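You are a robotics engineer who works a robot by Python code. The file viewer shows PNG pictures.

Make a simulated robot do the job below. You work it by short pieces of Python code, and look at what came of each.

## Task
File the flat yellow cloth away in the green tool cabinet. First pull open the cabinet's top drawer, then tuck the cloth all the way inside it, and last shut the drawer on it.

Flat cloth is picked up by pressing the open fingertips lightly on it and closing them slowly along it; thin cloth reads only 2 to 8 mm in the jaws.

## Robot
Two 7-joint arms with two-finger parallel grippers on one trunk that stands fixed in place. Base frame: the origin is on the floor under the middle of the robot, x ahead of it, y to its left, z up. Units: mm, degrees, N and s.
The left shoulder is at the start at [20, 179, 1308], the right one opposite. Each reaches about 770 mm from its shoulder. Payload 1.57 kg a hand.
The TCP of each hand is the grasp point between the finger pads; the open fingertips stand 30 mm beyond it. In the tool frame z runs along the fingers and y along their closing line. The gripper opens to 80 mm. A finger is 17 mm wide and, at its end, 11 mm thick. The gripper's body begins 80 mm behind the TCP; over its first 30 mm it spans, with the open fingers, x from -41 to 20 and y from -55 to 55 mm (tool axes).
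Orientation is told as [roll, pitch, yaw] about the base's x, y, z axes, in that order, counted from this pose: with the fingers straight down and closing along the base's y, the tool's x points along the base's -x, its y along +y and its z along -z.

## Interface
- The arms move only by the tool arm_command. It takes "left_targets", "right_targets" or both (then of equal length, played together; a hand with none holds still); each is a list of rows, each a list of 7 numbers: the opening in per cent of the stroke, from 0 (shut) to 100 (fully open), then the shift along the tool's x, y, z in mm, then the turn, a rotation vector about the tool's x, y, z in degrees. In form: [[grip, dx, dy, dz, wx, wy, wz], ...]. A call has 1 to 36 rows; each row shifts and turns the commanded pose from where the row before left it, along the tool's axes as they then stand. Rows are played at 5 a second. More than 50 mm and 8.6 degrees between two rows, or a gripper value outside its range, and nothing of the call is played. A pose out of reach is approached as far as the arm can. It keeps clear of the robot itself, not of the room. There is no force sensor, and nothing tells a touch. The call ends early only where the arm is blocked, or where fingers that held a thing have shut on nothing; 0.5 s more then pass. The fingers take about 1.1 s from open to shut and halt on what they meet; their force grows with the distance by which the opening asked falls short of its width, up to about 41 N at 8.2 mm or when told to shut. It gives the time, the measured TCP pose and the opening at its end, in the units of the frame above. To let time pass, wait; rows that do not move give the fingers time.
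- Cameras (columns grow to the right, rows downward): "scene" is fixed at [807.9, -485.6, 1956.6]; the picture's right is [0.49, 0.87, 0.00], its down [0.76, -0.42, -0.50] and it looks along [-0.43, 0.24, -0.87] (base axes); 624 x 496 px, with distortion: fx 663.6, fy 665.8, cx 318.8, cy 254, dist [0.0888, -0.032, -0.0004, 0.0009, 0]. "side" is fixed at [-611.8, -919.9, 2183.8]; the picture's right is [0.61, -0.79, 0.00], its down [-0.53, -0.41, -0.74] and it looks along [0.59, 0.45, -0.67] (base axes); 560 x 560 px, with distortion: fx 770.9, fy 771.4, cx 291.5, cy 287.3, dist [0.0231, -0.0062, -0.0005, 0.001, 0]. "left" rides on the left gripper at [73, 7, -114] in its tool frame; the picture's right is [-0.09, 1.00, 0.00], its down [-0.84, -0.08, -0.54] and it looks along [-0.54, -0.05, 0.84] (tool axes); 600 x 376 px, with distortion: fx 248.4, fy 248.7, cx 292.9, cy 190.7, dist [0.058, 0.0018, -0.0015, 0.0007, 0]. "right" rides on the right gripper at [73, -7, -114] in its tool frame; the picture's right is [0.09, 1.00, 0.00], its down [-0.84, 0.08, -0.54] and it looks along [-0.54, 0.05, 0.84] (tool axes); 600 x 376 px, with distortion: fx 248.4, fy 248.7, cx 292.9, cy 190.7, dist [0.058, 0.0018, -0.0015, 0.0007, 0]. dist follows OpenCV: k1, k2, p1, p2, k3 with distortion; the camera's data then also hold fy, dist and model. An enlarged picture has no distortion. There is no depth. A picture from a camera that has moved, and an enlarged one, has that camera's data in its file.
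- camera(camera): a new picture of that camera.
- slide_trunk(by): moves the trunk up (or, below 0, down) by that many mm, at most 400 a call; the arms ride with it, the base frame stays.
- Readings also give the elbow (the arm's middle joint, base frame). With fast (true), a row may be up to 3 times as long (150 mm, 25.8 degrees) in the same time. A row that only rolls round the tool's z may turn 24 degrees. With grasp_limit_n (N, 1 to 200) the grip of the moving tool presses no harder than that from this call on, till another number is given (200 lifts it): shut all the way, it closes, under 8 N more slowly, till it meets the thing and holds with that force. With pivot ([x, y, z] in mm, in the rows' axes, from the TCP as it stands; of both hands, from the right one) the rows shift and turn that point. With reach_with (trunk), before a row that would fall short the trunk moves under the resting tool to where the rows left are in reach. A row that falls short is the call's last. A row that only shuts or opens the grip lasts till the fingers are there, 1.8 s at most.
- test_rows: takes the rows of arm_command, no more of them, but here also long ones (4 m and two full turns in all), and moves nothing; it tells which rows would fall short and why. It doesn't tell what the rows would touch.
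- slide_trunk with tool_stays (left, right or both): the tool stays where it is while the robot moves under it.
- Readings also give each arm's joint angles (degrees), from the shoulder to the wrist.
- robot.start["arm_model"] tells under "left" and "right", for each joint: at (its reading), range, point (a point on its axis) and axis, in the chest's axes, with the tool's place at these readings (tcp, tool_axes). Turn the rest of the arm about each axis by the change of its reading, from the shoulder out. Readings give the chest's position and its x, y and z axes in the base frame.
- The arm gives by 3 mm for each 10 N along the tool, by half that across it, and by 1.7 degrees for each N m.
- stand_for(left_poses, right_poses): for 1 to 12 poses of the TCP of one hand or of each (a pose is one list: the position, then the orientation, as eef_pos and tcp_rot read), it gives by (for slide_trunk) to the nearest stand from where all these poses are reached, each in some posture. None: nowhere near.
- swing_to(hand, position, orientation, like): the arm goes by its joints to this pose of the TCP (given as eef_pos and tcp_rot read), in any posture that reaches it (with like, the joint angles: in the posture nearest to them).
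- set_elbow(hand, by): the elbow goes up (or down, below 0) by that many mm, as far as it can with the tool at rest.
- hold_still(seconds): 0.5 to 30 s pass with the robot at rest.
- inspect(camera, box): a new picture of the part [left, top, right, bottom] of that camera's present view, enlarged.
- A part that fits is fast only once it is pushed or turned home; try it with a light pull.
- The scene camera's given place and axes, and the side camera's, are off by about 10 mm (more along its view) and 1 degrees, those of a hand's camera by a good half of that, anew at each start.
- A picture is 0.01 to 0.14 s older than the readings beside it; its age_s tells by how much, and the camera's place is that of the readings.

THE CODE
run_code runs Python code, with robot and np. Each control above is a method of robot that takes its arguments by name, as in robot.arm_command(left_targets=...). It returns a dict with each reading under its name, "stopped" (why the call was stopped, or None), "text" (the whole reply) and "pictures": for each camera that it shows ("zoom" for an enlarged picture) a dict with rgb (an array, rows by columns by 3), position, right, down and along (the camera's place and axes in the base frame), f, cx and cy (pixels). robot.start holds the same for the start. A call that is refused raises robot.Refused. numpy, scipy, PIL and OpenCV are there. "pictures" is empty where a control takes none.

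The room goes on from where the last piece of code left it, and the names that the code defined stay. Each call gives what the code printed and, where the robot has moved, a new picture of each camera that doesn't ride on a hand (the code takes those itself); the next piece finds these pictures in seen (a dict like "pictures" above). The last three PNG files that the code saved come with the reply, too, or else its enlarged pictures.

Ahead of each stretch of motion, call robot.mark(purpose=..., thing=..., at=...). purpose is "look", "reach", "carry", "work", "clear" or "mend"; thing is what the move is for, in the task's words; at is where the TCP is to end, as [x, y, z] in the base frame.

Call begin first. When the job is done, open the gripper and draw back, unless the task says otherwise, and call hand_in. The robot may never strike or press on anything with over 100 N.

Request:
begin()

```text
The code runs in /workdir/runs/start0.
clock: 0.0
left_eef_pos: [400.8, 0.5, 1195.8]
left_tcp_rot: [0.0, -0.1, 0.0]
left_grip_width: 79.8
left_joint angles: [100.3, 18.8, -84.5, 91.3, -80.0, 98.4, -106.3]
left_elbow: [300.8, 246.1, 1364.5]
right_eef_pos: [367.7, -401.1, 1168.6]
right_tcp_rot: [0.0, 0.0, 0.0]
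right_grip_width: 80.0
right_joint angles: [80.0, -8.8, 64.5, 95.8, 98.2, 114.6, 97.1]
right_elbow: [310.0, -158.4, 1270.2]
trunk travel left (down, up): [-361.0, 209.0]
chest position: [-1.3, 0.7, 1308.8]
chest axes: [[1.0, 0.0, 0.0], [0.0, 1.0, 0.0], [0.0, 0.0, 1.0]]
at 0 s; pictures: scene, side
```

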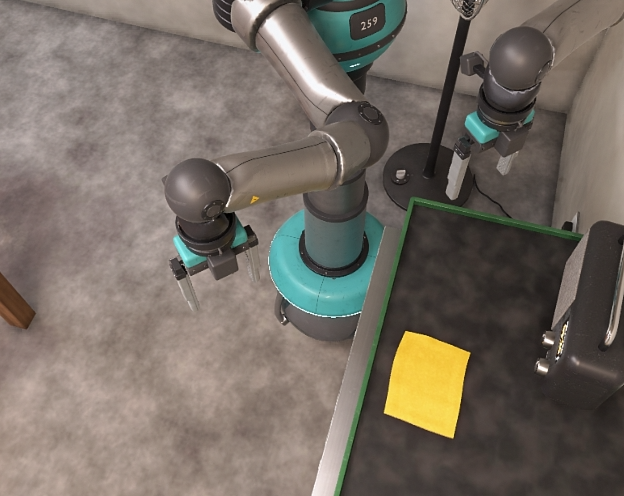

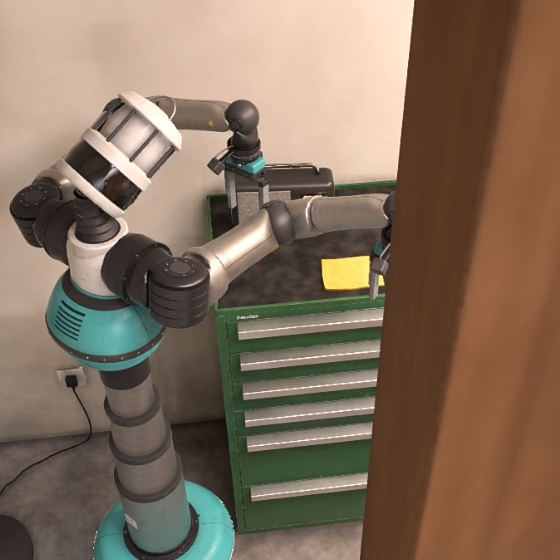

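```python
from PIL import Image
import cv2, json
print(robot.start.keys())
print(robot.start['arm_model'])
for c in ['left','right']:
    r=robot.camera(camera=c)
    p=r['pictures'][c]
    print({k:v for k,v in p.items() if k!='rgb'})
    Image.fromarray(p['rgb']).resize((1200,752),Image.LANCZOS).save(f'{c}0.png')
    globals()[c+'0']=p
for c,p in robot.start['pictures'].items():
    print(c,{k:v for k,v in p.items() if k!='rgb'})
r=robot.inspect(camera='side',box=[190,230,400,440])
z=r['pictures']['zoom']; Image.fromarray(z['rgb']).save('z1.png'); print({k:v for k,v in z.items() if k!='rgb'}, z['rgb'].shape)
zside1=z
```

```text
dict_keys(['stopped', 'text', 'clock', 'left_eef_pos', 'left_tcp_rot', 'left_grip_width', 'left_joint angles', 'left_elbow', 'right_eef_pos', 'right_tcp_rot', 'right_grip_width', 'right_joint angles', 'right_elbow', 'trunk travel left (down, up)', 'chest position', 'chest axes', 'pictures', 'arm_model'])
{'left': {'at': [100.29, 18.77, -84.52, 91.29, -80.0, 98.44, -106.28], 'range': [[-66.0, 170.0], [-23.0, 147.0], [-147.0, 147.0], [2.0, 144.0], [-164.0, 164.0], [-115.0, 115.0], [-172.0, 172.0]], 'point': [[20.0, 113.2, 0.0], [20.0, 179.2, 0.0], [101.4, 207.3, 14.8], [299.7, 246.2, 53.5], [350.1, 173.1, 71.1], [400.7, -0.5, 98.0], [400.8, -0.5, 43.0]], 'axis': [[0.0, -1.0, 0.0], [-0.1787, 0.0, 0.9839], [-0.9316, -0.3218, -0.1692], [0.2081, -0.0904, -0.9739], [-0.277, 0.9495, -0.1473], [0.96, 0.2802, 0.0007], [-0.0009, 0.0004, 1.0]], 'slides': [False, False, False, False, False, False, False], 'tcp': [400.9, -0.6, -112.0], 'tool_axes': [[-1.0, 0.0002, -0.0009], [0.0002, 1.0, -0.0004], [0.0009, -0.0004, -1.0]]}, 'right': {'at': [80.05, -8.8, 64.45, 95.76, 98.2, 114.59, 97.06], 'range': [[-66.0, 170.0], [-23.0, 147.0], [-147.0, 147.0], [2.0, 144.0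], [-164.0, 164.0], [-115.0, 115.0], [-172.0, 172.0]], 'point': [[20.0, -113.2, 0.0], [20.0, -179.2, 0.0], [105.0, -165.9, -14.9], [309.4, -159.9, -38.4], [347.0, -235.8, -6.3], [367.4, -400.7, 69.8], [367.4, -400.7, 14.8]], 'axis': [[0.0, -1.0, 0.0], [-0.1728, 0.0, -0.985], [0.9734, 0.153, -0.1708], [-0.0909, -0.4262, -0.9001], [0.1117, -0.9025, 0.416], [0.9924, 0.1228, 0.0], [0.0, 0.0001, -1.0]], 'slides': [False, False, False, False, False, False, False], 'tcp': [367.4, -400.7, -140.2], 'tool_axes': [[-1.0, 0.0001, 0.0], [0.0001, 1.0, 0.0001], [0.0, 0.0001, -1.0]]}}
{'position': array([ 328.2,    6.6, 1311.5]), 'right': array([ 0.092 ,  0.9957, -0.0012]), 'down': array([ 0.8363, -0.0766,  0.5429]), 'along': array([ 0.5404, -0.051 , -0.8399]), 'f': 248.4, 'cx': 292.9, 'cy': 190.7, 'fy': 248.7, 'dist': array([ 0.058 ,  0.0018, -0.0015,  0.0007,  0.    ]), 'model': 'radial', 'age_s': 0.115}
{'position': array([ 295.8, -407. , 1281.9]), 'right': array([-9.070e-02,  9.959e-01, -2.000e-04]), 'down': array([0.8372, 0.0764, 0.5415]), 'along': array([ 0.5393,  0.049 , -0.8407]), 'f': 248.4, 'cx': 292.9, 'cy': 190.7, 'fy': 248.7, 'dist': array([ 0.058 ,  0.0018, -0.0015,  0.0007,  0.    ]), 'model': 'radial', 'age_s': 0.124}
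scene {'position': array([ 807.9, -485.6, 1956.6]), 'right': array([0.4898, 0.8718, 0.    ]), 'down': array([ 0.7558, -0.4246, -0.4985]), 'along': array([-0.4346,  0.2442, -0.8669]), 'f': 663.6, 'cx': 318.8, 'cy': 254.0, 'fy': 665.8, 'dist': array([ 0.0888, -0.032 , -0.0004,  0.0009,  0.    ]), 'model': 'radial', 'age_s': 0.105}
right {'position': array([ 295.8, -407. , 1281.9]), 'right': array([-9.070e-02,  9.959e-01, -2.000e-04]), 'down': array([0.8372, 0.0764, 0.5415]), 'along': array([ 0.5393,  0.049 , -0.8407]), 'f': 248.4, 'cx': 292.9, 'cy': 190.7, 'fy': 248.7, 'dist': array([ 0.058 ,  0.0018, -0.0015,  0.0007,  0.    ]), 'model': 'radial', 'age_s': 0.124}
left {'position': array([ 328.2,    6.6, 1311.5]), 'right': array([ 0.092 ,  0.9957, -0.0012]), 'down': array([ 0.8363, -0.0766,  0.5429]), 'along': array([ 0.5404, -0.051 , -0.8399]), 'f': 248.4, 'cx': 292.9, 'cy': 190.7, 'fy': 248.7, 'dist': array([ 0.058 ,  0.0018, -0.0015,  0.0007,  0.    ]), 'model': 'radial', 'age_s': 0.115}
side {'position': array([-611.8, -919.9, 2183.8]), 'right': array([ 0.6074, -0.7944,  0.    ]), 'down': array([-0.5305, -0.4056, -0.7444]), 'along': array([ 0.5913,  0.4521, -0.6678]), 'f': 770.9, 'cx': 291.5, 'cy': 287.3, 'fy': 771.4, 'dist': array([ 0.0231, -0.0062, -0.0005,  0.001 ,  0.    ]), 'model': 'radial', 'age_s': 0.124}
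{'position': array([-611.8, -919.9, 2183.8]), 'right': array([ 0.6074, -0.7944,  0.    ]), 'down': array([-0.5305, -0.4056, -0.7444]), 'along': array([ 0.5913,  0.4521, -0.6678]), 'f': 2056.6, 'cx': 270.6, 'cy': 152.9, 'age_s': 0.124} (560, 560, 3)
at 0 s; pictures: left0.png, right0.png, z1.png
```

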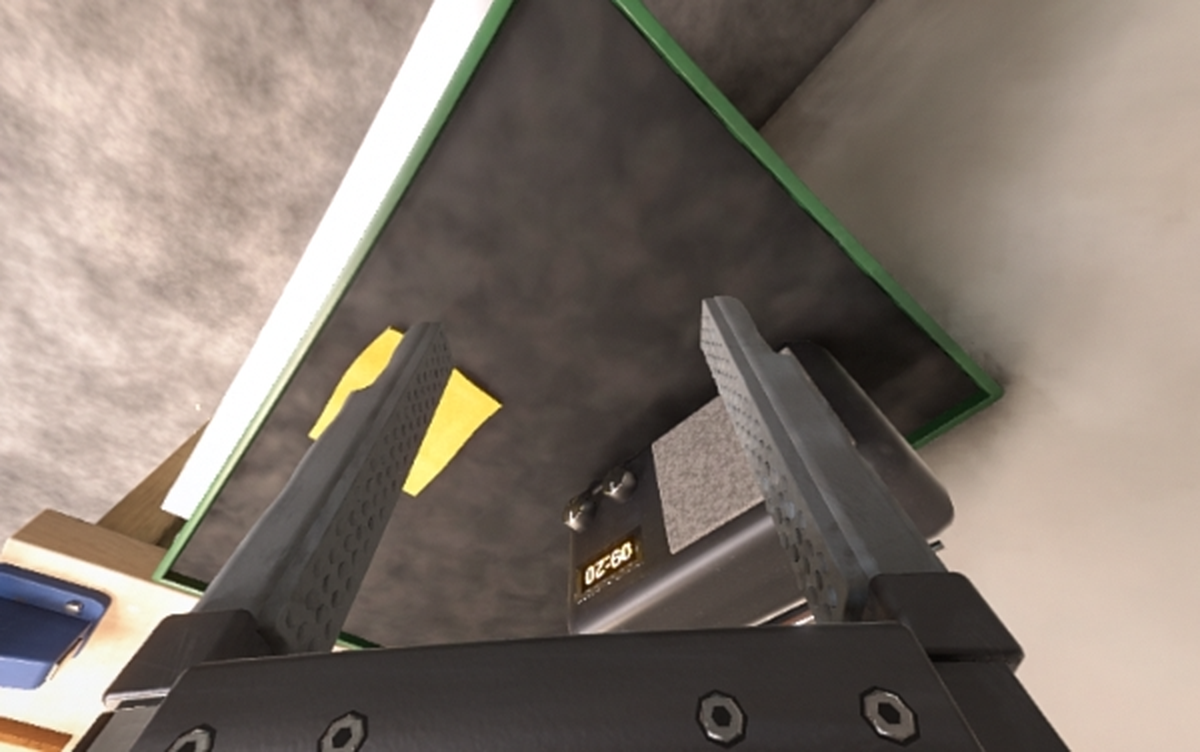

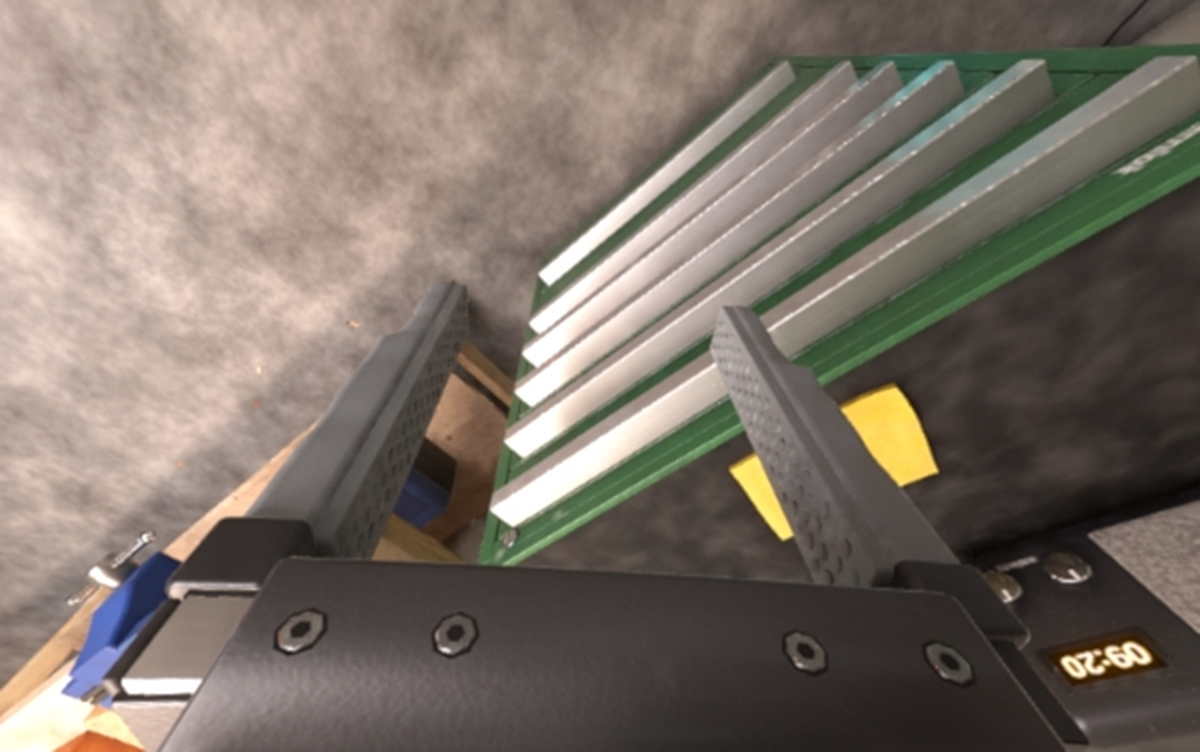

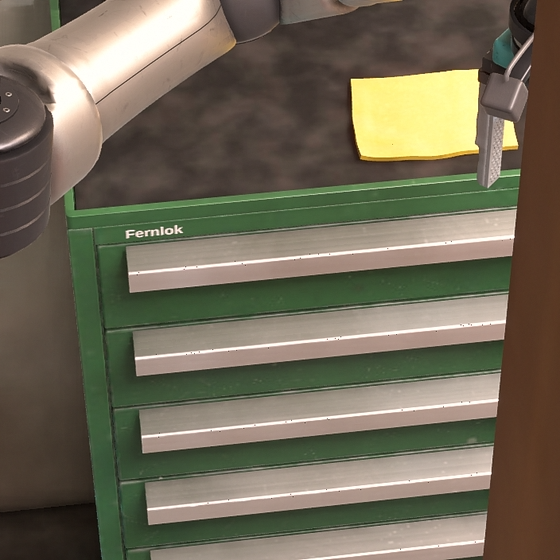

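```python
def ray(p,u,v):
    if 'dist' in p and p.get('dist') is not None:
        K=np.array([[p['f'],0,p['cx']],[0,p.get('fy',p['f']),p['cy']],[0,0,1.]])
        x,y=cv2.undistortPoints(np.array([[[u,v]]],float),K,np.array(p['dist'],float))[0,0]
    else:
        x=(u-p['cx'])/p['f']; y=(v-p['cy'])/p.get('fy',p['f'])
    d=np.array(p['along'])+x*np.array(p['right'])+y*np.array(p['down'])
    return np.array(p['position'],float), d/np.linalg.norm(d)
def proj(p,X):
    X=np.atleast_2d(np.array(X,float))-np.array(p['position'])
    c=np.stack([X@p['right'],X@p['down'],X@p['along']],1)
    K=np.array([[p['f'],0,p['cx']],[0,p.get('fy',p['f']),p['cy']],[0,0,1.]])
    dist=np.array(p['dist'],float) if p.get('dist') is not None else np.zeros(5)
    uv,_=cv2.projectPoints(c,np.zeros(3),np.zeros(3),K,dist)
    return uv[:,0]
def tri(rays):
    A=np.zeros((3,3));b=np.zeros(3)
    for o,d in rays:
        M=np.eye(3)-np.outer(d,d);A+=M;b+=M@o
    X=np.linalg.solve(A,b)
    return X,[float(np.linalg.norm(np.cross(X-o,d))) for o,d in rays]
def onz(r,z):
    o,d=r; return o+d*(z-o[2])/d[2]
def zoom(cam,box,name):
    z=robot.inspect(camera=cam,box=box)['pictures']['zoom']
    Image.fromarray(z['rgb']).save(name+'.png'); print(name,z['rgb'].shape,z['f'],z['cx'],z['cy'])
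    return z
zs2=zoom('side',[205,285,275,355],'zs2')
zr1=zoom('right',[490,10,600,100],'zr1')
zr2=zoom('right',[220,205,310,295],'zr2')
```

```text
zs2 (560, 560, 3) 6170.0 691.9 18.5
zr1 (377, 600, 3) 1081.8 -682.7 737.1
zr2 (377, 600, 3) 1050.4 417.3 -60.4
at 0 s; pictures: zs2.png, zr1.png, zr2.png
```

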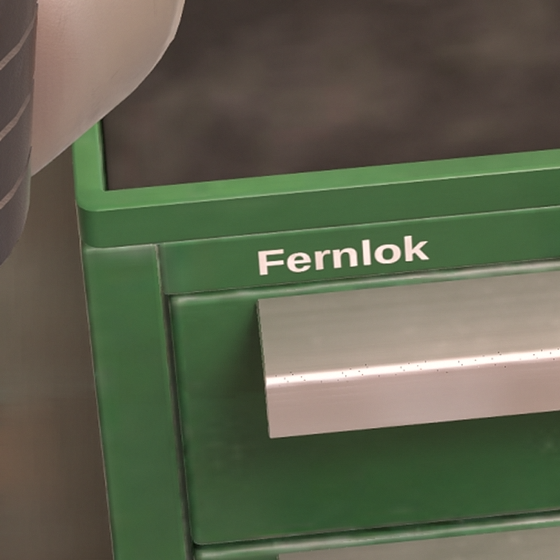

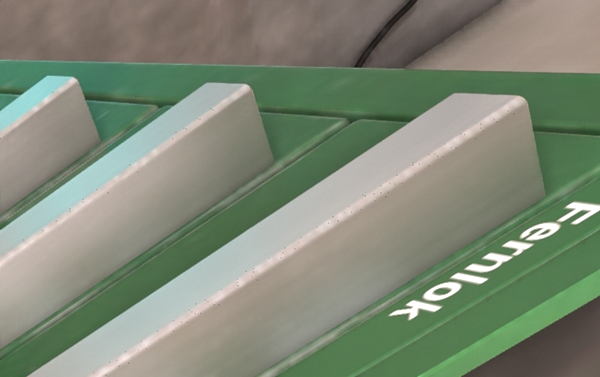

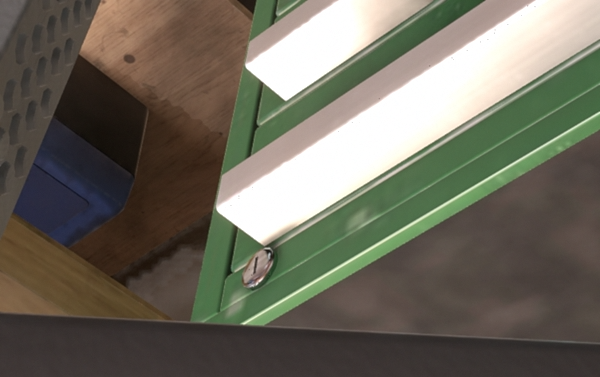

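```python
zc1=zoom('scene',[360,180,460,260],'zc1')
zc2=zoom('scene',[340,315,510,450],'zc2')
zs3=zoom('side',[310,235,400,325],'zs3')
```

```text
zc1 (497, 624, 3) 4139.2 -254.8 459.4
zc2 (497, 624, 3) 2456.2 -77.9 -222.3
zs3 (560, 560, 3) 4799.5 -115.2 325.3
at 0 s; pictures: zc1.png, zc2.png, zs3.png
```

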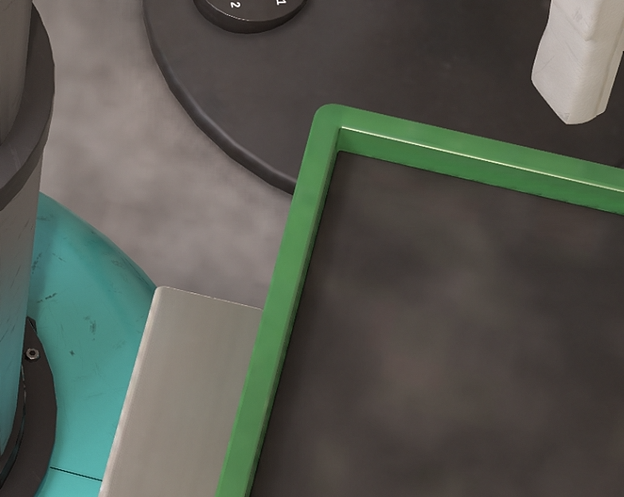

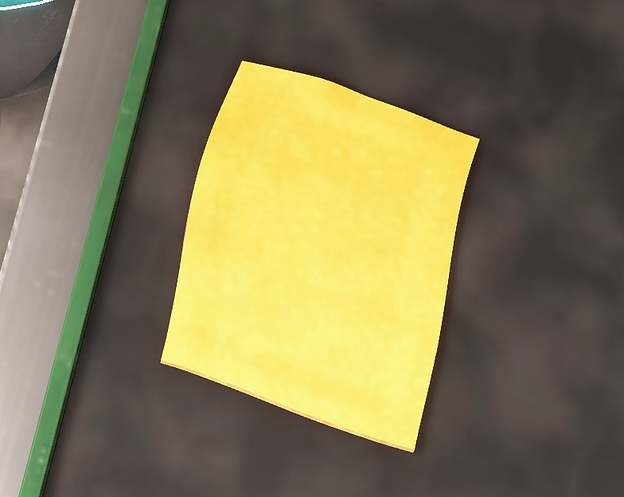

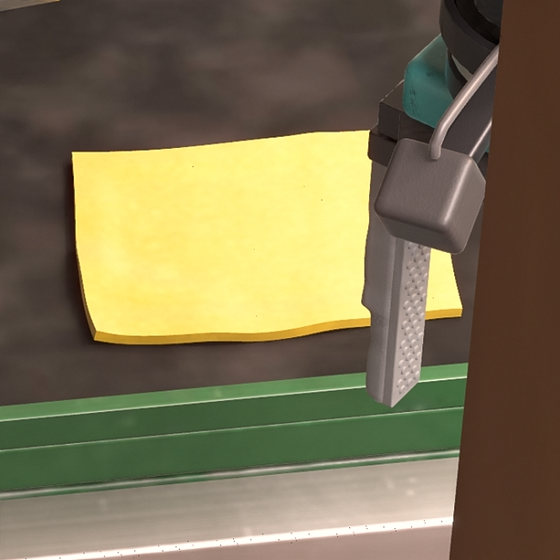

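```python
zl1=zoom('left',[140,150,270,260],'zl1')
zr3=zoom('right',[350,180,490,280],'zr3')
zl2=zoom('left',[60,220,160,310],'zl2')
```

```text
zl1 (377, 600, 3) 854.3 596.8 139.4
zr3 (377, 600, 3) 944.1 -169.0 40.4
zl2 (377, 600, 3) 1063.6 1053.6 -121.1
at 0 s; pictures: zl1.png, zr3.png, zl2.png
```

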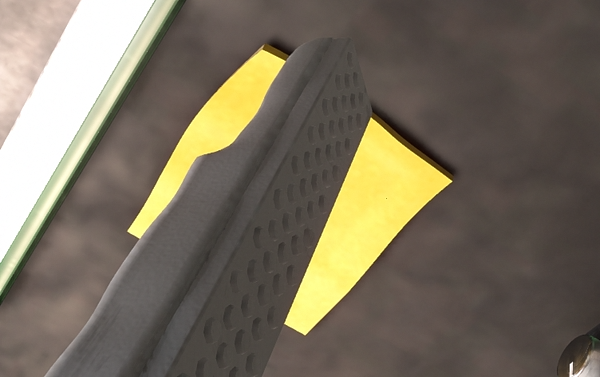

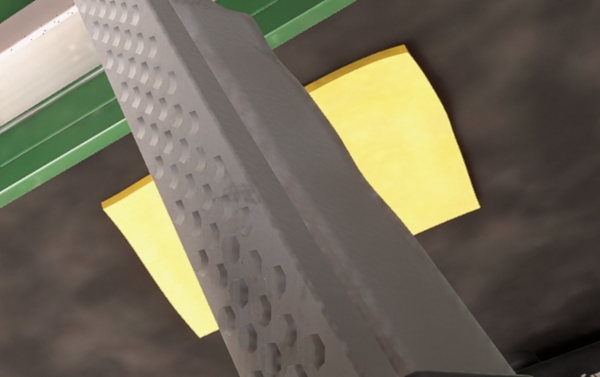

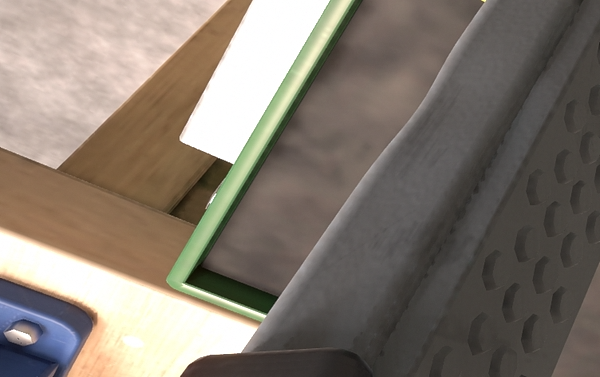

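```python
zc3=zoom('scene',[160,220,280,320],'zc3')
zc4=zoom('scene',[430,120,540,210],'zc4')
zl3=zoom('left',[430,160,520,240],'zl3')
```

```text
zc3 (497, 624, 3) 3309.3 802.9 169.0
zc4 (497, 624, 3) 3691.3 -604.1 738.0
zl3 (377, 600, 3) 1193.1 -543.8 144.0
at 0 s; pictures: zc3.png, zc4.png, zl3.png
```

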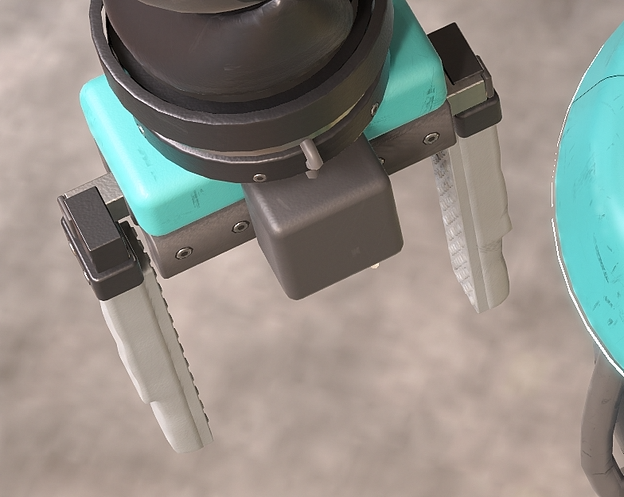

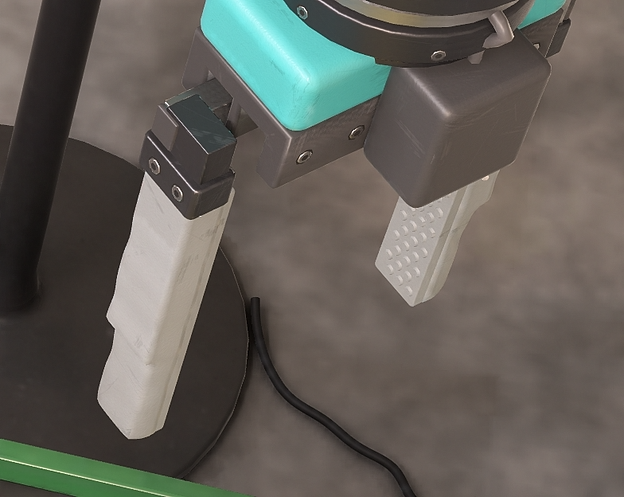

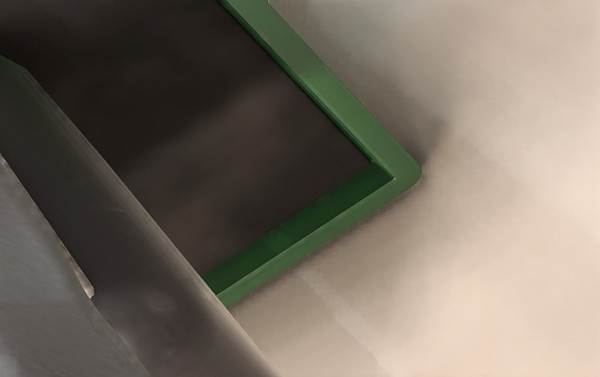

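```python
from scipy.optimize import least_squares
from scipy.spatial.transform import Rotation as Rot
obs={
'A':[('scene',zc2,242,61),('side',zs3,95,333),('left',zl1,263,50),('right',zr3,407,52)],
'B':[('scene',zc2,480,139),('side',zs3,72,152),('left',zl1,452,182),('right',zr3,480,208)],
'C':[('scene',zc2,414,450),('left',zl1,305,335),('right',zr3,200,338)],
'D':[('scene',zc2,161,360),('side',zs3,462,309),('left',zl1,128,232),('right',zr3,103,209)],
'H1':[('scene',zc1,157,287),('side',zs2,266,383),('right',zr1,524,98)],
'H2':[('side',zs2,258,299),('right',zr1,545,195)],
'H3':[('side',zs2,270,438),('right',zr1,453,93)],
'H4':[('right',zr2,216,208),('left',zl2,180,140)],
'FL':[('scene',zc1,341,127),('side',zs2,105,190)],
}
for k,o in obs.items():
    X,e=tri([ray(p,u,v) for c,p,u,v in o]); print(k,X.round(1),np.round(e,1))
for nm,z,tcp in [('zc3',zc3,robot.start['right_eef_pos']),('zc4',zc4,robot.start['left_eef_pos']),('zs3',zs3,robot.start['right_eef_pos'])]:
    im=z['rgb'].copy()
    for sy in (-1,1):
        P=[np.array(tcp)+[dx,sy*dy,-30] for dx,dy in [(-8.5,40),(8.5,40),(8.5,51),(-8.5,51)]]
        uv=proj(z,P); print(nm,uv.round(0).tolist())
        cv2.polylines(im,[uv.round().astype(np.int32)],True,(255,0,0),1)
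    Image.fromarray(im).save(nm+'o.png')
```

```text
A [ 496.5 -158.7  965.2] [ 8.4 13.2  7.  12.2]
B [578.6 -87.8 962.6] [ 6.2 14.6  6.4 13. ]
C [ 672.9 -187.   958.9] [6.5 7.2 6.6]
D [ 593.6 -260.3  963.5] [ 6.9 13.6  7.  12.1]
H1 [292.8 -66.7 929.5] [ 9.3  7.9 14.3]
H2 [301.9 -68.6 957.2] [3.9 3.9]
H3 [280.  -89.9 934. ] [2.6 2.6]
H4 [ 685.3 -468.8  931.1] [3.1 3.1]
FL [302.6  -7.1 970.9] [2.6 2.6]
zc3 [[148.0, 349.0], [173.0, 397.0], [136.0, 415.0], [112.0, 366.0]]
zc3 [[409.0, 225.0], [436.0, 271.0], [471.0, 254.0], [444.0, 208.0]]
zc4 [[98.0, 324.0], [135.0, 370.0], [100.0, 387.0], [63.0, 341.0]]
zc4 [[343.0, 206.0], [381.0, 250.0], [414.0, 234.0], [376.0, 190.0]]
zs3 [[560.0, 547.0], [589.0, 517.0], [619.0, 532.0], [591.0, 562.0]]
zs3 [[344.0, 440.0], [373.0, 411.0], [344.0, 396.0], [315.0, 425.0]]
at 0 s; pictures: zc3o.png, zc4o.png, zs3o.png
```

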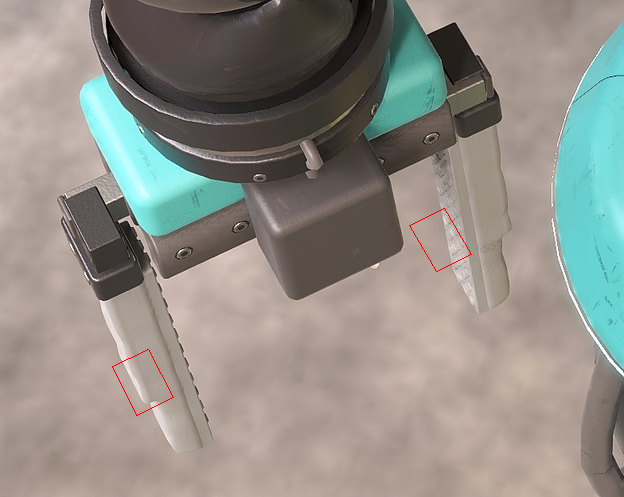

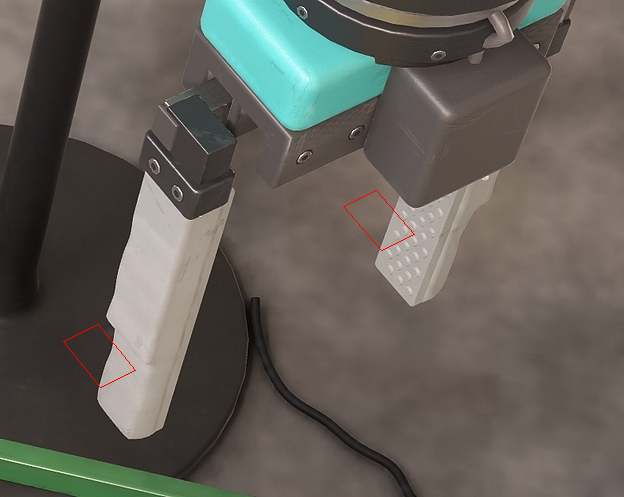

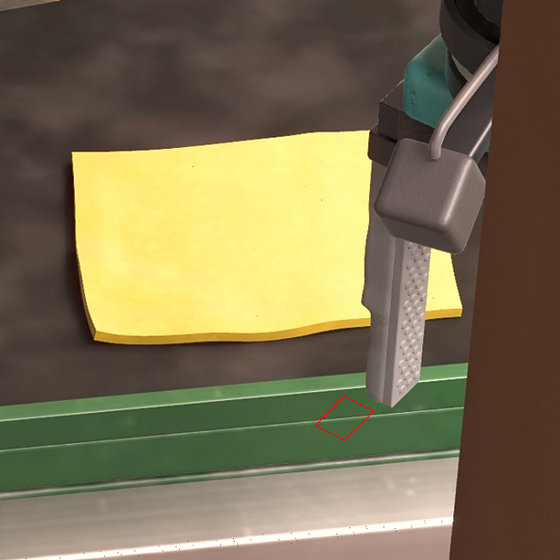

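```python
zs4=zoom('side',[205,150,295,240],'zs4')
zl4=zoom('left',[190,120,400,230],'zl4')
zr4=zoom('right',[190,120,400,230],'zr4')
for nm,z,tcp in [('zs4',zs4,robot.start['left_eef_pos']),('zl4',zl4,robot.start['left_eef_pos']),('zr4',zr4,robot.start['right_eef_pos'])]:
    im=z['rgb'].copy()
    for sy in (-1,1):
        P=[np.array(tcp)+[dx,sy*dy,-30] for dx,dy in [(-8.5,40),(8.5,40),(8.5,51),(-8.5,51)]]
        uv=proj(z,P); print(nm,uv.round(0).tolist())
        cv2.polylines(im,[uv.round().astype(np.int32)],True,(255,0,0),1)
    Image.fromarray(im).resize((im.shape[1]*2,im.shape[0]*2),Image.LANCZOS).save(nm+'.png')
```

```text
zs4 (560, 560, 3) 4799.5 538.2 853.8
zl4 (377, 600, 3) 717.5 294.2 232.9
zr4 (377, 600, 3) 717.5 294.2 232.9
zs4 [[281.0, 475.0], [312.0, 451.0], [337.0, 463.0], [306.0, 487.0]]
zs4 [[108.0, 392.0], [139.0, 369.0], [116.0, 358.0], [85.0, 381.0]]
zl4 [[115.0, 134.0], [131.0, 200.0], [85.0, 204.0], [66.0, 138.0]]
zl4 [[478.0, 103.0], [475.0, 172.0], [523.0, 168.0], [530.0, 99.0]]
zr4 [[108.0, 106.0], [112.0, 176.0], [63.0, 172.0], [56.0, 101.0]]
zr4 [[477.0, 137.0], [460.0, 204.0], [507.0, 207.0], [526.0, 141.0]]
at 0 s; pictures: zs4.png, zl4.png, zr4.png
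```

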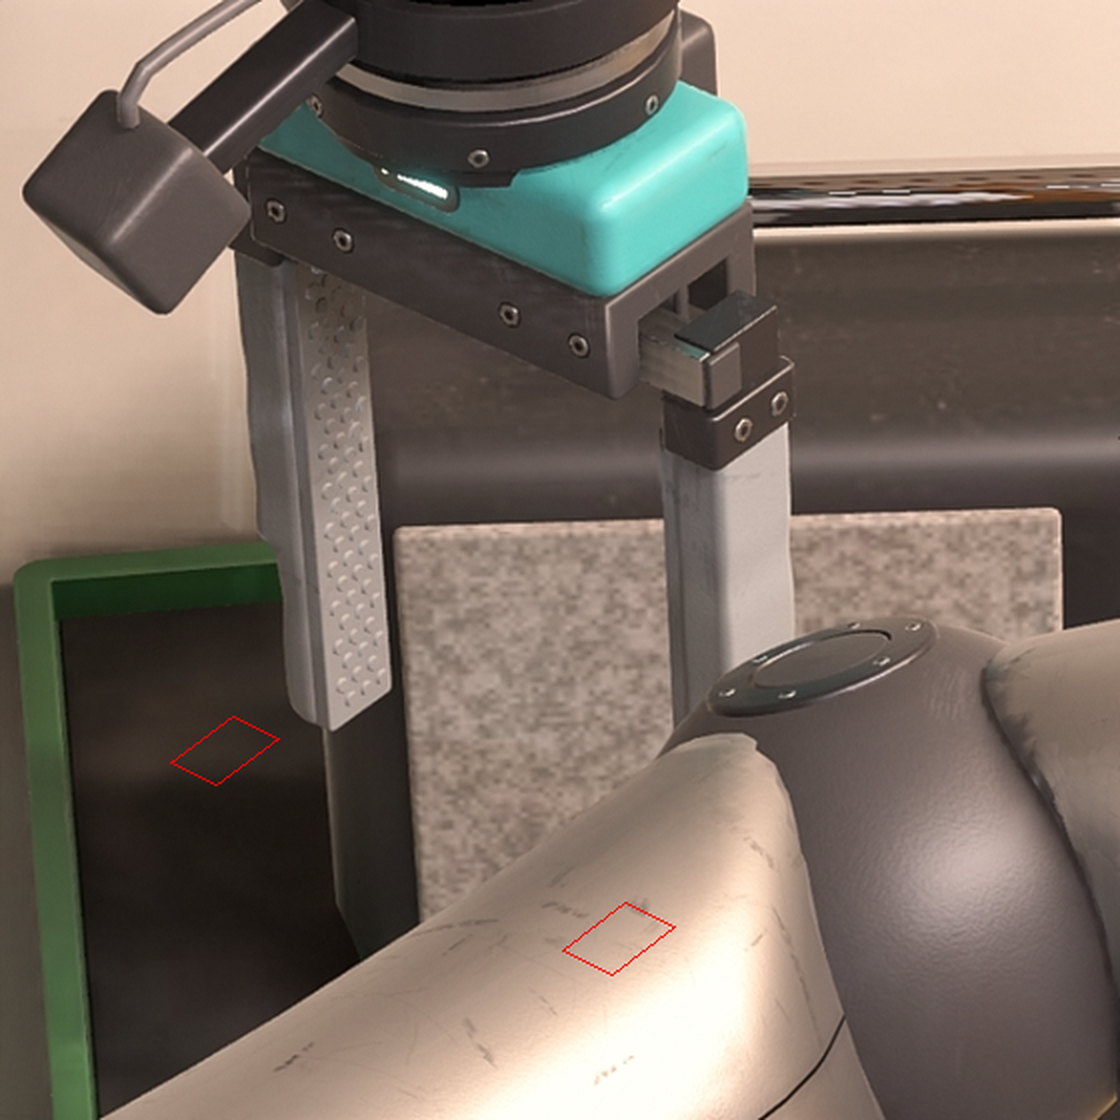

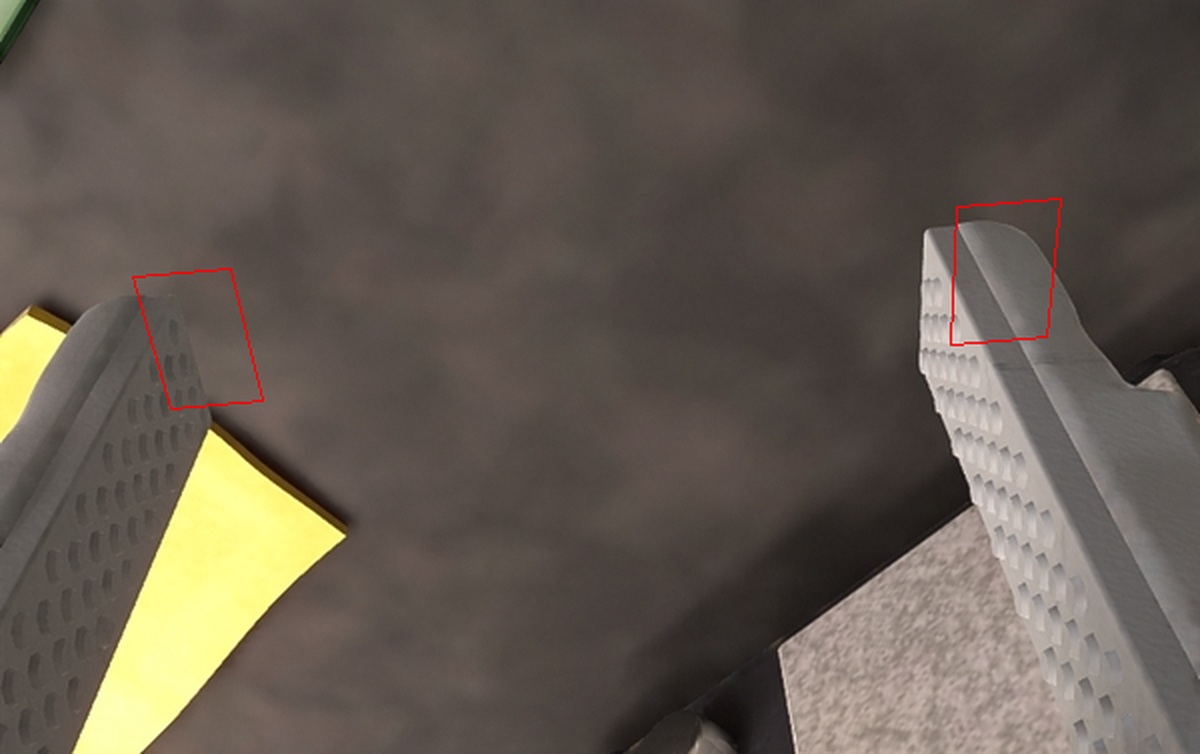

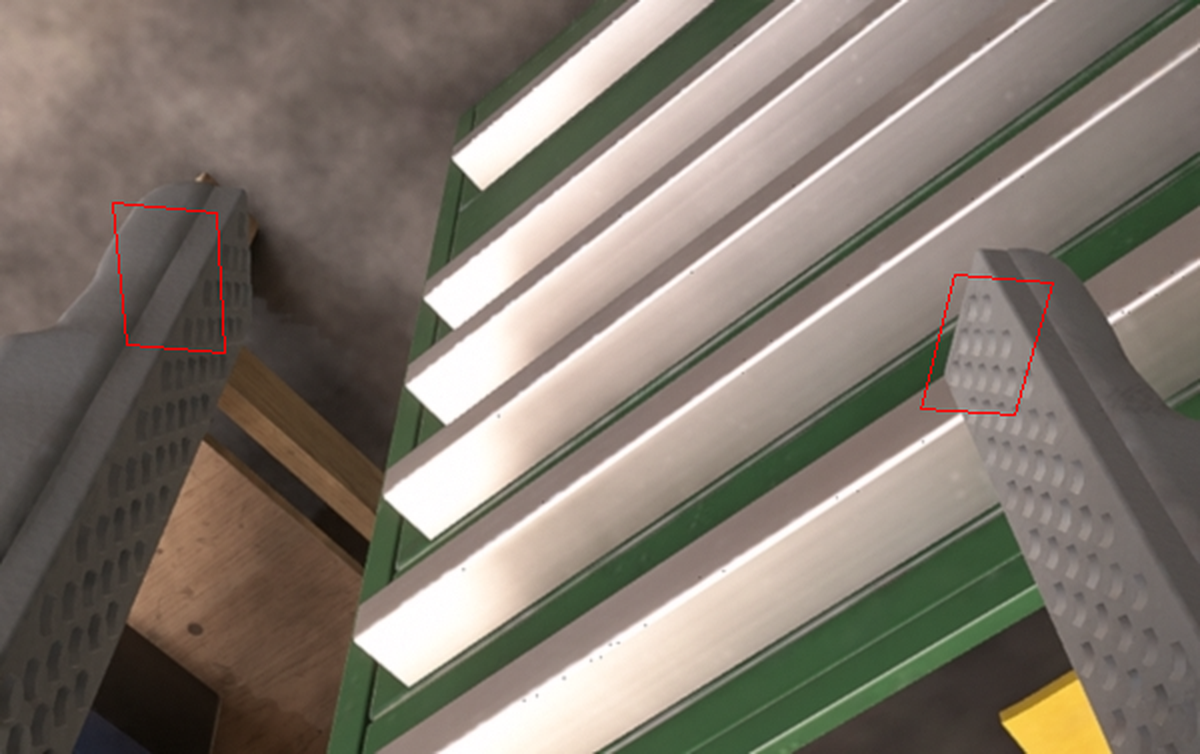

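```python
CAMS=['scene','side','left','right']
def corr(p,c6):
    Rm=np.stack([p['right'],p['down'],p['along']],1)
    R2=Rm@Rot.from_rotvec(np.radians(c6[:3])).as_matrix()
    q=dict(p); q['right'],q['down'],q['along']=R2.T; q['position']=np.array(p['position'])+Rm@c6[3:]
    return q
P0=dict(Ox=302,Oy=-7,psi=-45,zr=970,zm=958,W=650,Dp=450,u0=40,u1=600,nf=-45,nb=-10,h1=935,lip=25,h2=840,h3=750,h4=650,h5=550,h6=350,zc=963,
 Ax=496,Ay=-158,Bx=578,By=-88,Cx=673,Cy=-187,Dx=593,Dy=-260,fw=8.3,fl=30)
def cab(P,u,n,z):
    a=np.radians(P['psi']); return np.array([P['Ox']+u*np.cos(a)-n*np.sin(a),P['Oy']+u*np.sin(a)+n*np.cos(a),z])
def Rtool(rpy): return Rot.from_euler('xyz',rpy,degrees=True).as_matrix()@np.diag([-1.,1,-1])
def ftip(st,hand,sx,sy):
    return lambda P: np.array(st[hand+'_eef_pos'])+Rtool(st[hand+'_tcp_rot'])@np.array([-sx*P['fw'],sy*st[hand+'_grip_width']/2,P['fl']])
OB=[]
def add(f,*l):
    for c,p,u,v in l: OB.append((f,c,p,u,v))
for k in 'ABCD': add(lambda P,k=k:np.array([P[k+'x'],P[k+'y'],P['zc']]),*obs[k])
def H(i,side,w): 
    return lambda P: cab(P,P['u0' if side=='L' else 'u1'],P['nb' if w=='b' else 'nf'],P['h%d'%i]-(P['lip'] if w=='l' else 0))
add(H(1,'L','f'),*obs['H1']);add(H(1,'L','b'),*obs['H2']);add(H(1,'L','l'),*obs['H3']);add(H(1,'R','f'),*obs['H4'])
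add(H(1,'R','b'),('right',zr2,265,245));add(H(1,'R','l'),('right',zr2,221,177))
for i,f,b in [(2,(354,638),(408,686)),(3,(383,496),(430,540)),(4,(406,386),(446,425)),(5,(423,298),None),(6,(452,159),(483,191))]:
    add(H(i,'R','f'),('right',zr4,f[0]/2,f[1]/2))
    if b: add(H(i,'R','b'),('right',zr4,b[0]/2,b[1]/2))
for i,c,p,f,b,l in [(2,'right',zr1,(248,87),(273,162),(207,83)),(3,'right',zr1,(77,79),(101,141),(49,76)),(2,'side',zside1,(134,361),(132,332),(136,377)),(3,'side',zside1,(141,437),(139,409),(143,453)),(4,'side',zside1,(147,511),(145,483),(149,525))]:
    add(H(i,'L','f'),(c,p,*f));add(H(i,'L','b'),(c,p,*b));add(H(i,'L','l'),(c,p,*l))
add(lambda P:cab(P,0,0,P['zr']),*obs['FL'])
add(lambda P:cab(P,0,0,P['zm']),('scene',zc1,338,151))
add(lambda P:cab(P,P['W'],0,P['zr']),('left',zl2,186,283))
add(lambda P:cab(P,0,P['Dp'],P['zr']),('left',zl3,394,178),('side',zs4,26,290.5))
add(lambda P:cab(P,0,P['Dp'],P['zm']),('left',zl3,372,164),('side',zs4,30,310))
S=robot.start
add(ftip(S,'right',1,-1),('scene',zc3,213,443),('right',zr4,126,162))
add(ftip(S,'right',-1,-1),('right',zr4,122.5,95))
add(ftip(S,'right',1,1),('scene',zc3,477,313),('side',zs3,419,380),('right',zr4,472,190))
add(ftip(S,'right',-1,1),('scene',zc3,452,270),('side',zs3,390,407),('right',zr4,488.5,124))
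add(ftip(S,'left',1,-1),('scene',zc4,164,425),('left',zl4,105,212))
add(ftip(S,'left',-1,-1),('left',zl4,87,147))
add(ftip(S,'left',1,1),('scene',zc4,412,307),('side',zs4,196,345),('left',zl4,459.5,183))
add(ftip(S,'left',-1,1),('scene',zc4,375,264),('side',zs4,165,365.5),('left',zl4,462.5,114))
PRI={'fw':(8.4,0.3),'fl':(30,0.7)}
def solve():
    global P,CC
    keys=list(P0)
    def res(x):
        P=dict(zip(keys,x[24:])); r=[]
        for f,c,p,u,v in OB:
            i=CAMS.index(c); q=corr(p,x[6*i:6*i+6]); r+=list((proj(q,f(P))[0]-[u,v])/2.0)
        for i,c in enumerate(CAMS):
            s=1 if i<2 else 0.55
            r+=list(x[6*i:6*i+6]/(np.array([.7,.7,.7,7,7,12])*s))
        for k,(m,s) in PRI.items(): r.append((P[k]-m)/s)
        return np.array(r)
    s=least_squares(res,np.r_[np.zeros(24),[P0[k] for k in keys]],loss='soft_l1')
    cov=np.linalg.pinv(s.jac.T@s.jac); sd=np.sqrt(np.diag(cov))
    P=dict(zip(keys,s.x[24:])); CC={c:s.x[6*i:6*i+6] for i,c in enumerate(CAMS)}
    print({k:(round(P[k],1),round(e,1)) for k,e in zip(keys,sd[24:])})
    for c in CAMS: print(c,CC[c].round(2))
    rr=s.fun[:2*len(OB)].reshape(-1,2)*2
    print('rms',np.sqrt((rr**2).mean()),[(i,OB[i][1],rr[i].round(1).tolist()) for i in range(len(OB)) if np.abs(rr[i]).max()>3.5])
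solve()
```

```text
{'Ox': (np.float64(280.3), np.float64(0.8)), 'Oy': (np.float64(-1.4), np.float64(1.0)), 'psi': (np.float64(-44.9), np.float64(0.1)), 'zr': (np.float64(966.1), np.float64(1.5)), 'zm': (np.float64(955.2), np.float64(1.8)), 'W': (np.float64(664.2), np.float64(3.6)), 'Dp': (np.float64(443.0), np.float64(2.0)), 'u0': (np.float64(40.8), np.float64(0.6)), 'u1': (np.float64(623.9), np.float64(2.0)), 'nf': (np.float64(-42.1), np.float64(0.6)), 'nb': (np.float64(-8.5), np.float64(0.8)), 'h1': (np.float64(923.7), np.float64(1.4)), 'lip': (np.float64(22.7), np.float64(0.6)), 'h2': (np.float64(814.6), np.float64(1.8)), 'h3': (np.float64(707.1), np.float64(2.2)), 'h4': (np.float64(596.9), np.float64(2.9)), 'h5': (np.float64(489.7), np.float64(6.2)), 'h6': (np.float64(252.6), np.float64(7.0)), 'zc': (np.float64(962.5), np.float64(1.1)), 'Ax': (np.float64(488.4), np.float64(0.8)), 'Ay': (np.float64(-154.3), np.float64(0.6)), 'Bx': (np.float64(569.2), np.float64(0.9)), 'By': (np.float64(-83.9), np.float64(0.7)), 'Cx': (np.float64(666.7), np.float64(1.0)), 'Cy': (np.float64(-186.3), np.float64(0.8)), 'Dx': (np.float64(584.7), np.float64(0.9)), 'Dy': (np.float64(-257.1), np.float64(0.7)), 'fw': (np.float64(8.3), np.float64(0.1)), 'fl': (np.float64(30.1), np.float64(0.7))}
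scene [ -0.04  -0.15  -0.17  -7.96 -13.76 -10.61]
side [ -0.4   -0.75  -0.02   3.95  -0.84 -14.96]
left [-0.18 -0.03  0.1   4.73 -3.5   4.43]
right [ 0.14  0.26  0.21 -3.7   3.35 -1.17]
rms 1.0128972419271856 [(58, 'scene', [4.1, -3.5]), (67, 'scene', [3.6, 0.0])]
at 0 s; pictures: none, as the robot has not moved
```

```python
np.set_printoptions(suppress=True,precision=1,linewidth=160)
AM=robot.start['arm_model']
def fk(hand,q,chest):
    m=AM[hand]; R=np.eye(3); t=np.zeros(3); pts=[]
    for i in range(7):
        a=np.array(m['axis'][i]); a=a/np.linalg.norm(a); p=np.array(m['point'][i])
        pts.append(R@p+t+chest)
        Ri=Rot.from_rotvec(a*np.radians(q[i]-m['at'][i])).as_matrix()
        t=R@(p-Ri@p)+t; R=R@Ri
    return R@np.array(m['tcp'])+t+chest, R@np.array(m['tool_axes']).T, np.array(pts)
def ik(hand,pos,R,chest,q0,w=0.02):
    rg=np.array(AM[hand]['range'])
    def r(q):
        p,Rq,_=fk(hand,q,chest)
        return np.r_[p-pos,300*Rot.from_matrix(Rq@R.T).as_rotvec(),w*(q-q0)]
    s=least_squares(r,np.clip(q0,rg[:,0]+1,rg[:,1]-1),bounds=(rg[:,0],rg[:,1]))
    return s.x,np.linalg.norm(s.fun[:6])
a=np.radians(P['psi']); U=np.array([np.cos(a),np.sin(a),0]); N=np.array([-np.sin(a),np.cos(a),0]); Z=np.array([0,0,1.])
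def tocab(X): 
    d=np.array(X)-[P['Ox'],P['Oy'],0]; return np.stack([d@U,d@N,d@Z],-1)
def frame(z,y):
    z=np.array(z,float);z/=np.linalg.norm(z);y=np.array(y,float);y-=z*(y@z);y/=np.linalg.norm(y);return np.stack([np.cross(y,z),y,z],1)
def rpy(R): return Rot.from_matrix(R@np.diag([-1.,1,-1])).as_euler('xyz',degrees=True)
print('cloth',[tocab([P[k+'x'],P[k+'y'],P['zc']]) for k in 'ABCD'])
from scipy.spatial.transform import Slerp
for dz in (-140,-220):
  chest=np.array(S['chest position'])+[0,0,dz]
  for sy in (1,-1):
   for yaw in (0,20):
    Rg=frame(N*np.cos(np.radians(yaw))+U*np.sin(np.radians(yaw)),sy*Z)
    q=np.array(S['right_joint angles']); p0,R0,_=fk('right',q,chest)
    sl=Slerp([0,1],Rot.from_matrix([R0,Rg])); p1=cab(P,332,-110,912)
    print('dz',dz,'sy',sy,'yaw',yaw,'rpy',rpy(Rg),'turn',np.degrees(Rot.from_matrix(Rg@R0.T).magnitude()).round())
    for s in np.linspace(0,1,11)[1:]:
        q,e=ik('right',p0+(p1-p0)*s,sl(s).as_matrix(),chest,q)
    print('  pre',q,round(e,1))
    for n in (-44,-150,-270):
        q,e=ik('right',cab(P,332,n,912),Rg,chest,q); print('  ',n,q,round(e,1),'elbow',tocab(fk('right',q,chest)[2][3]))
```

```text
cloth [array([255.4,  38.6, 962.5]), array([262.8, 145.5, 962.5]), array([404.2, 141.8, 962.5]), array([396.2,  33.8, 962.5])]
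dz -140 sy 1 yaw 0 rpy [ 90.    0.  -44.9] turn 98.0
  pre [ 87.9  22.2 147.   79.2 121.7 115.  113.3] 7.8
   -44 [ 86.8  13.2 147.   77.6 131.8 111.8 117.6] 0.0 elbow [ 194.4 -171.6 1129.6]
   -150 [ 90.1  28.4 147.   80.3 113.8 115.  110.5] 16.3 elbow [ 223.4 -242.2 1145.7]
   -270 [ 95.4  49.1 147.   77.2  92.4 115.  105.9] 29.0 elbow [ 230.1 -345.6 1162.2]
dz -140 sy 1 yaw 20 rpy [ 90.    0.  -64.9] turn 107.0
  pre [ 90.1  14.2 147.   97.6 142.9 115.  111.6] 10.3
   -44 [ 88.7   3.  147.   96.2 155.7 111.6 116.8] 0.0 elbow [ 166.3 -127.5 1138.5]
   -150 [ 92.4  22.5 147.   98.1 132.6 115.  107.5] 17.1 elbow [ 215.4 -213.  1156.2]
   -270 [ 95.5  47.1 147.   92.  108.5 115.  100.7] 14.3 elbow [ 231.1 -335.9 1163.2]
dz -140 sy -1 yaw 0 rpy [-90.    0.  135.1] turn 149.0
  pre [ 87.9  22.2 147.   79.2 121.7 115.  -66.7] 7.8
   -44 [ 86.8  13.2 147.   77.5 131.8 111.8 -62.4] 0.0 elbow [ 194.4 -171.6 1129.6]
   -150 [ 90.1  28.4 147.   80.3 113.8 115.  -69.5] 16.3 elbow [ 223.4 -242.2 1145.6]
   -270 [ 95.4  49.1 147.   77.2  92.5 115.  -74.1] 29.1 elbow [ 230.1 -345.6 1162.2]
dz -140 sy -1 yaw 20 rpy [-90.    0.  115.1] turn 136.0
  pre [ 90.1  14.2 147.   97.6 142.9 115.  -68.4] 10.3
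   -44 [ 88.7   3.  147.   96.2 155.7 111.6 -63.2] 0.0 elbow [ 166.3 -127.5 1138.4]
   -150 [ 92.4  22.5 147.   98.  132.6 115.  -72.5] 17.1 elbow [ 215.4 -213.  1156.1]
   -270 [ 95.5  47.1 147.   92.  108.5 115.  -79.3] 14.3 elbow [ 231.1 -335.9 1163.2]
dz -220 sy 1 yaw 0 rpy [ 90.    0.  -44.9] turn 98.0
  pre [104.3  22.4 143.1  91.9 112.6 115.  112.3] 0.0
   -44 [104.2  14.8 147.   90.8 120.3 109.2 115.8] 0.0 elbow [ 197.4 -179.1 1134.1]
   -150 [106.1  29.7 142.8  91.  104.7 115.  109.7] 0.0 elbow [ 222.9 -252.9 1134.9]
   -270 [111.9  51.4 140.4  81.1  84.9 115.  109.6] 0.0 elbow [ 224.2 -364.1 1131.1]
dz -220 sy 1 yaw 20 rpy [ 90.    0.  -64.9] turn 107.0
  pre [106.   14.9 143.5 110.5 133.5 115.  109.1] 0.0
   -44 [105.7   4.7 147.  108.8 144.5 109.2 114. ] 0.0 elbow [ 169.1 -137.1 1144.2]
   -150 [108.1  23.6 142.5 110.  123.9 115.  104.7] 0.0 elbow [ 213.1 -224.5 1148.1]
   -270 [113.9  45.6 134.6 101.6 102.5 115.  101.7] 0.0 elbow [ 224.9 -339.5 1147.5]
dz -220 sy -1 yaw 0 rpy [-90.    0.  135.1] turn 149.0
  pre [104.3  22.4 143.1  91.9 112.6 115.  -67.7] 0.0
   -44 [104.2  14.8 147.   90.7 120.3 109.2 -64.2] 0.0 elbow [ 197.4 -179.1 1134.1]
   -150 [106.1  29.7 142.9  91.  104.7 115.  -70.3] 0.0 elbow [ 222.9 -252.9 1134.9]
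   -270 [111.9  51.4 140.4  81.1  84.9 115.  -70.4] 0.0 elbow [ 224.2 -364.1 1131.1]
dz -220 sy -1 yaw 20 rpy [-90.    0.  115.1] turn 136.0
  pre [106.   14.9 143.5 110.5 133.5 115.  -70.9] 0.0
   -44 [105.7   4.7 147.  108.8 144.5 109.2 -66. ] 0.0 elbow [ 169.1 -137.1 1144.1]
   -150 [108.1  23.6 142.5 110.  123.9 115.  -75.3] 0.0 elbow [ 213.1 -224.5 1148.1]
   -270 [113.9  45.6 134.6 101.6 102.5 115.  -78.3] 0.0 elbow [ 224.9 -339.5 1147.5]
at 0 s; pictures: none, as the robot has not moved
```

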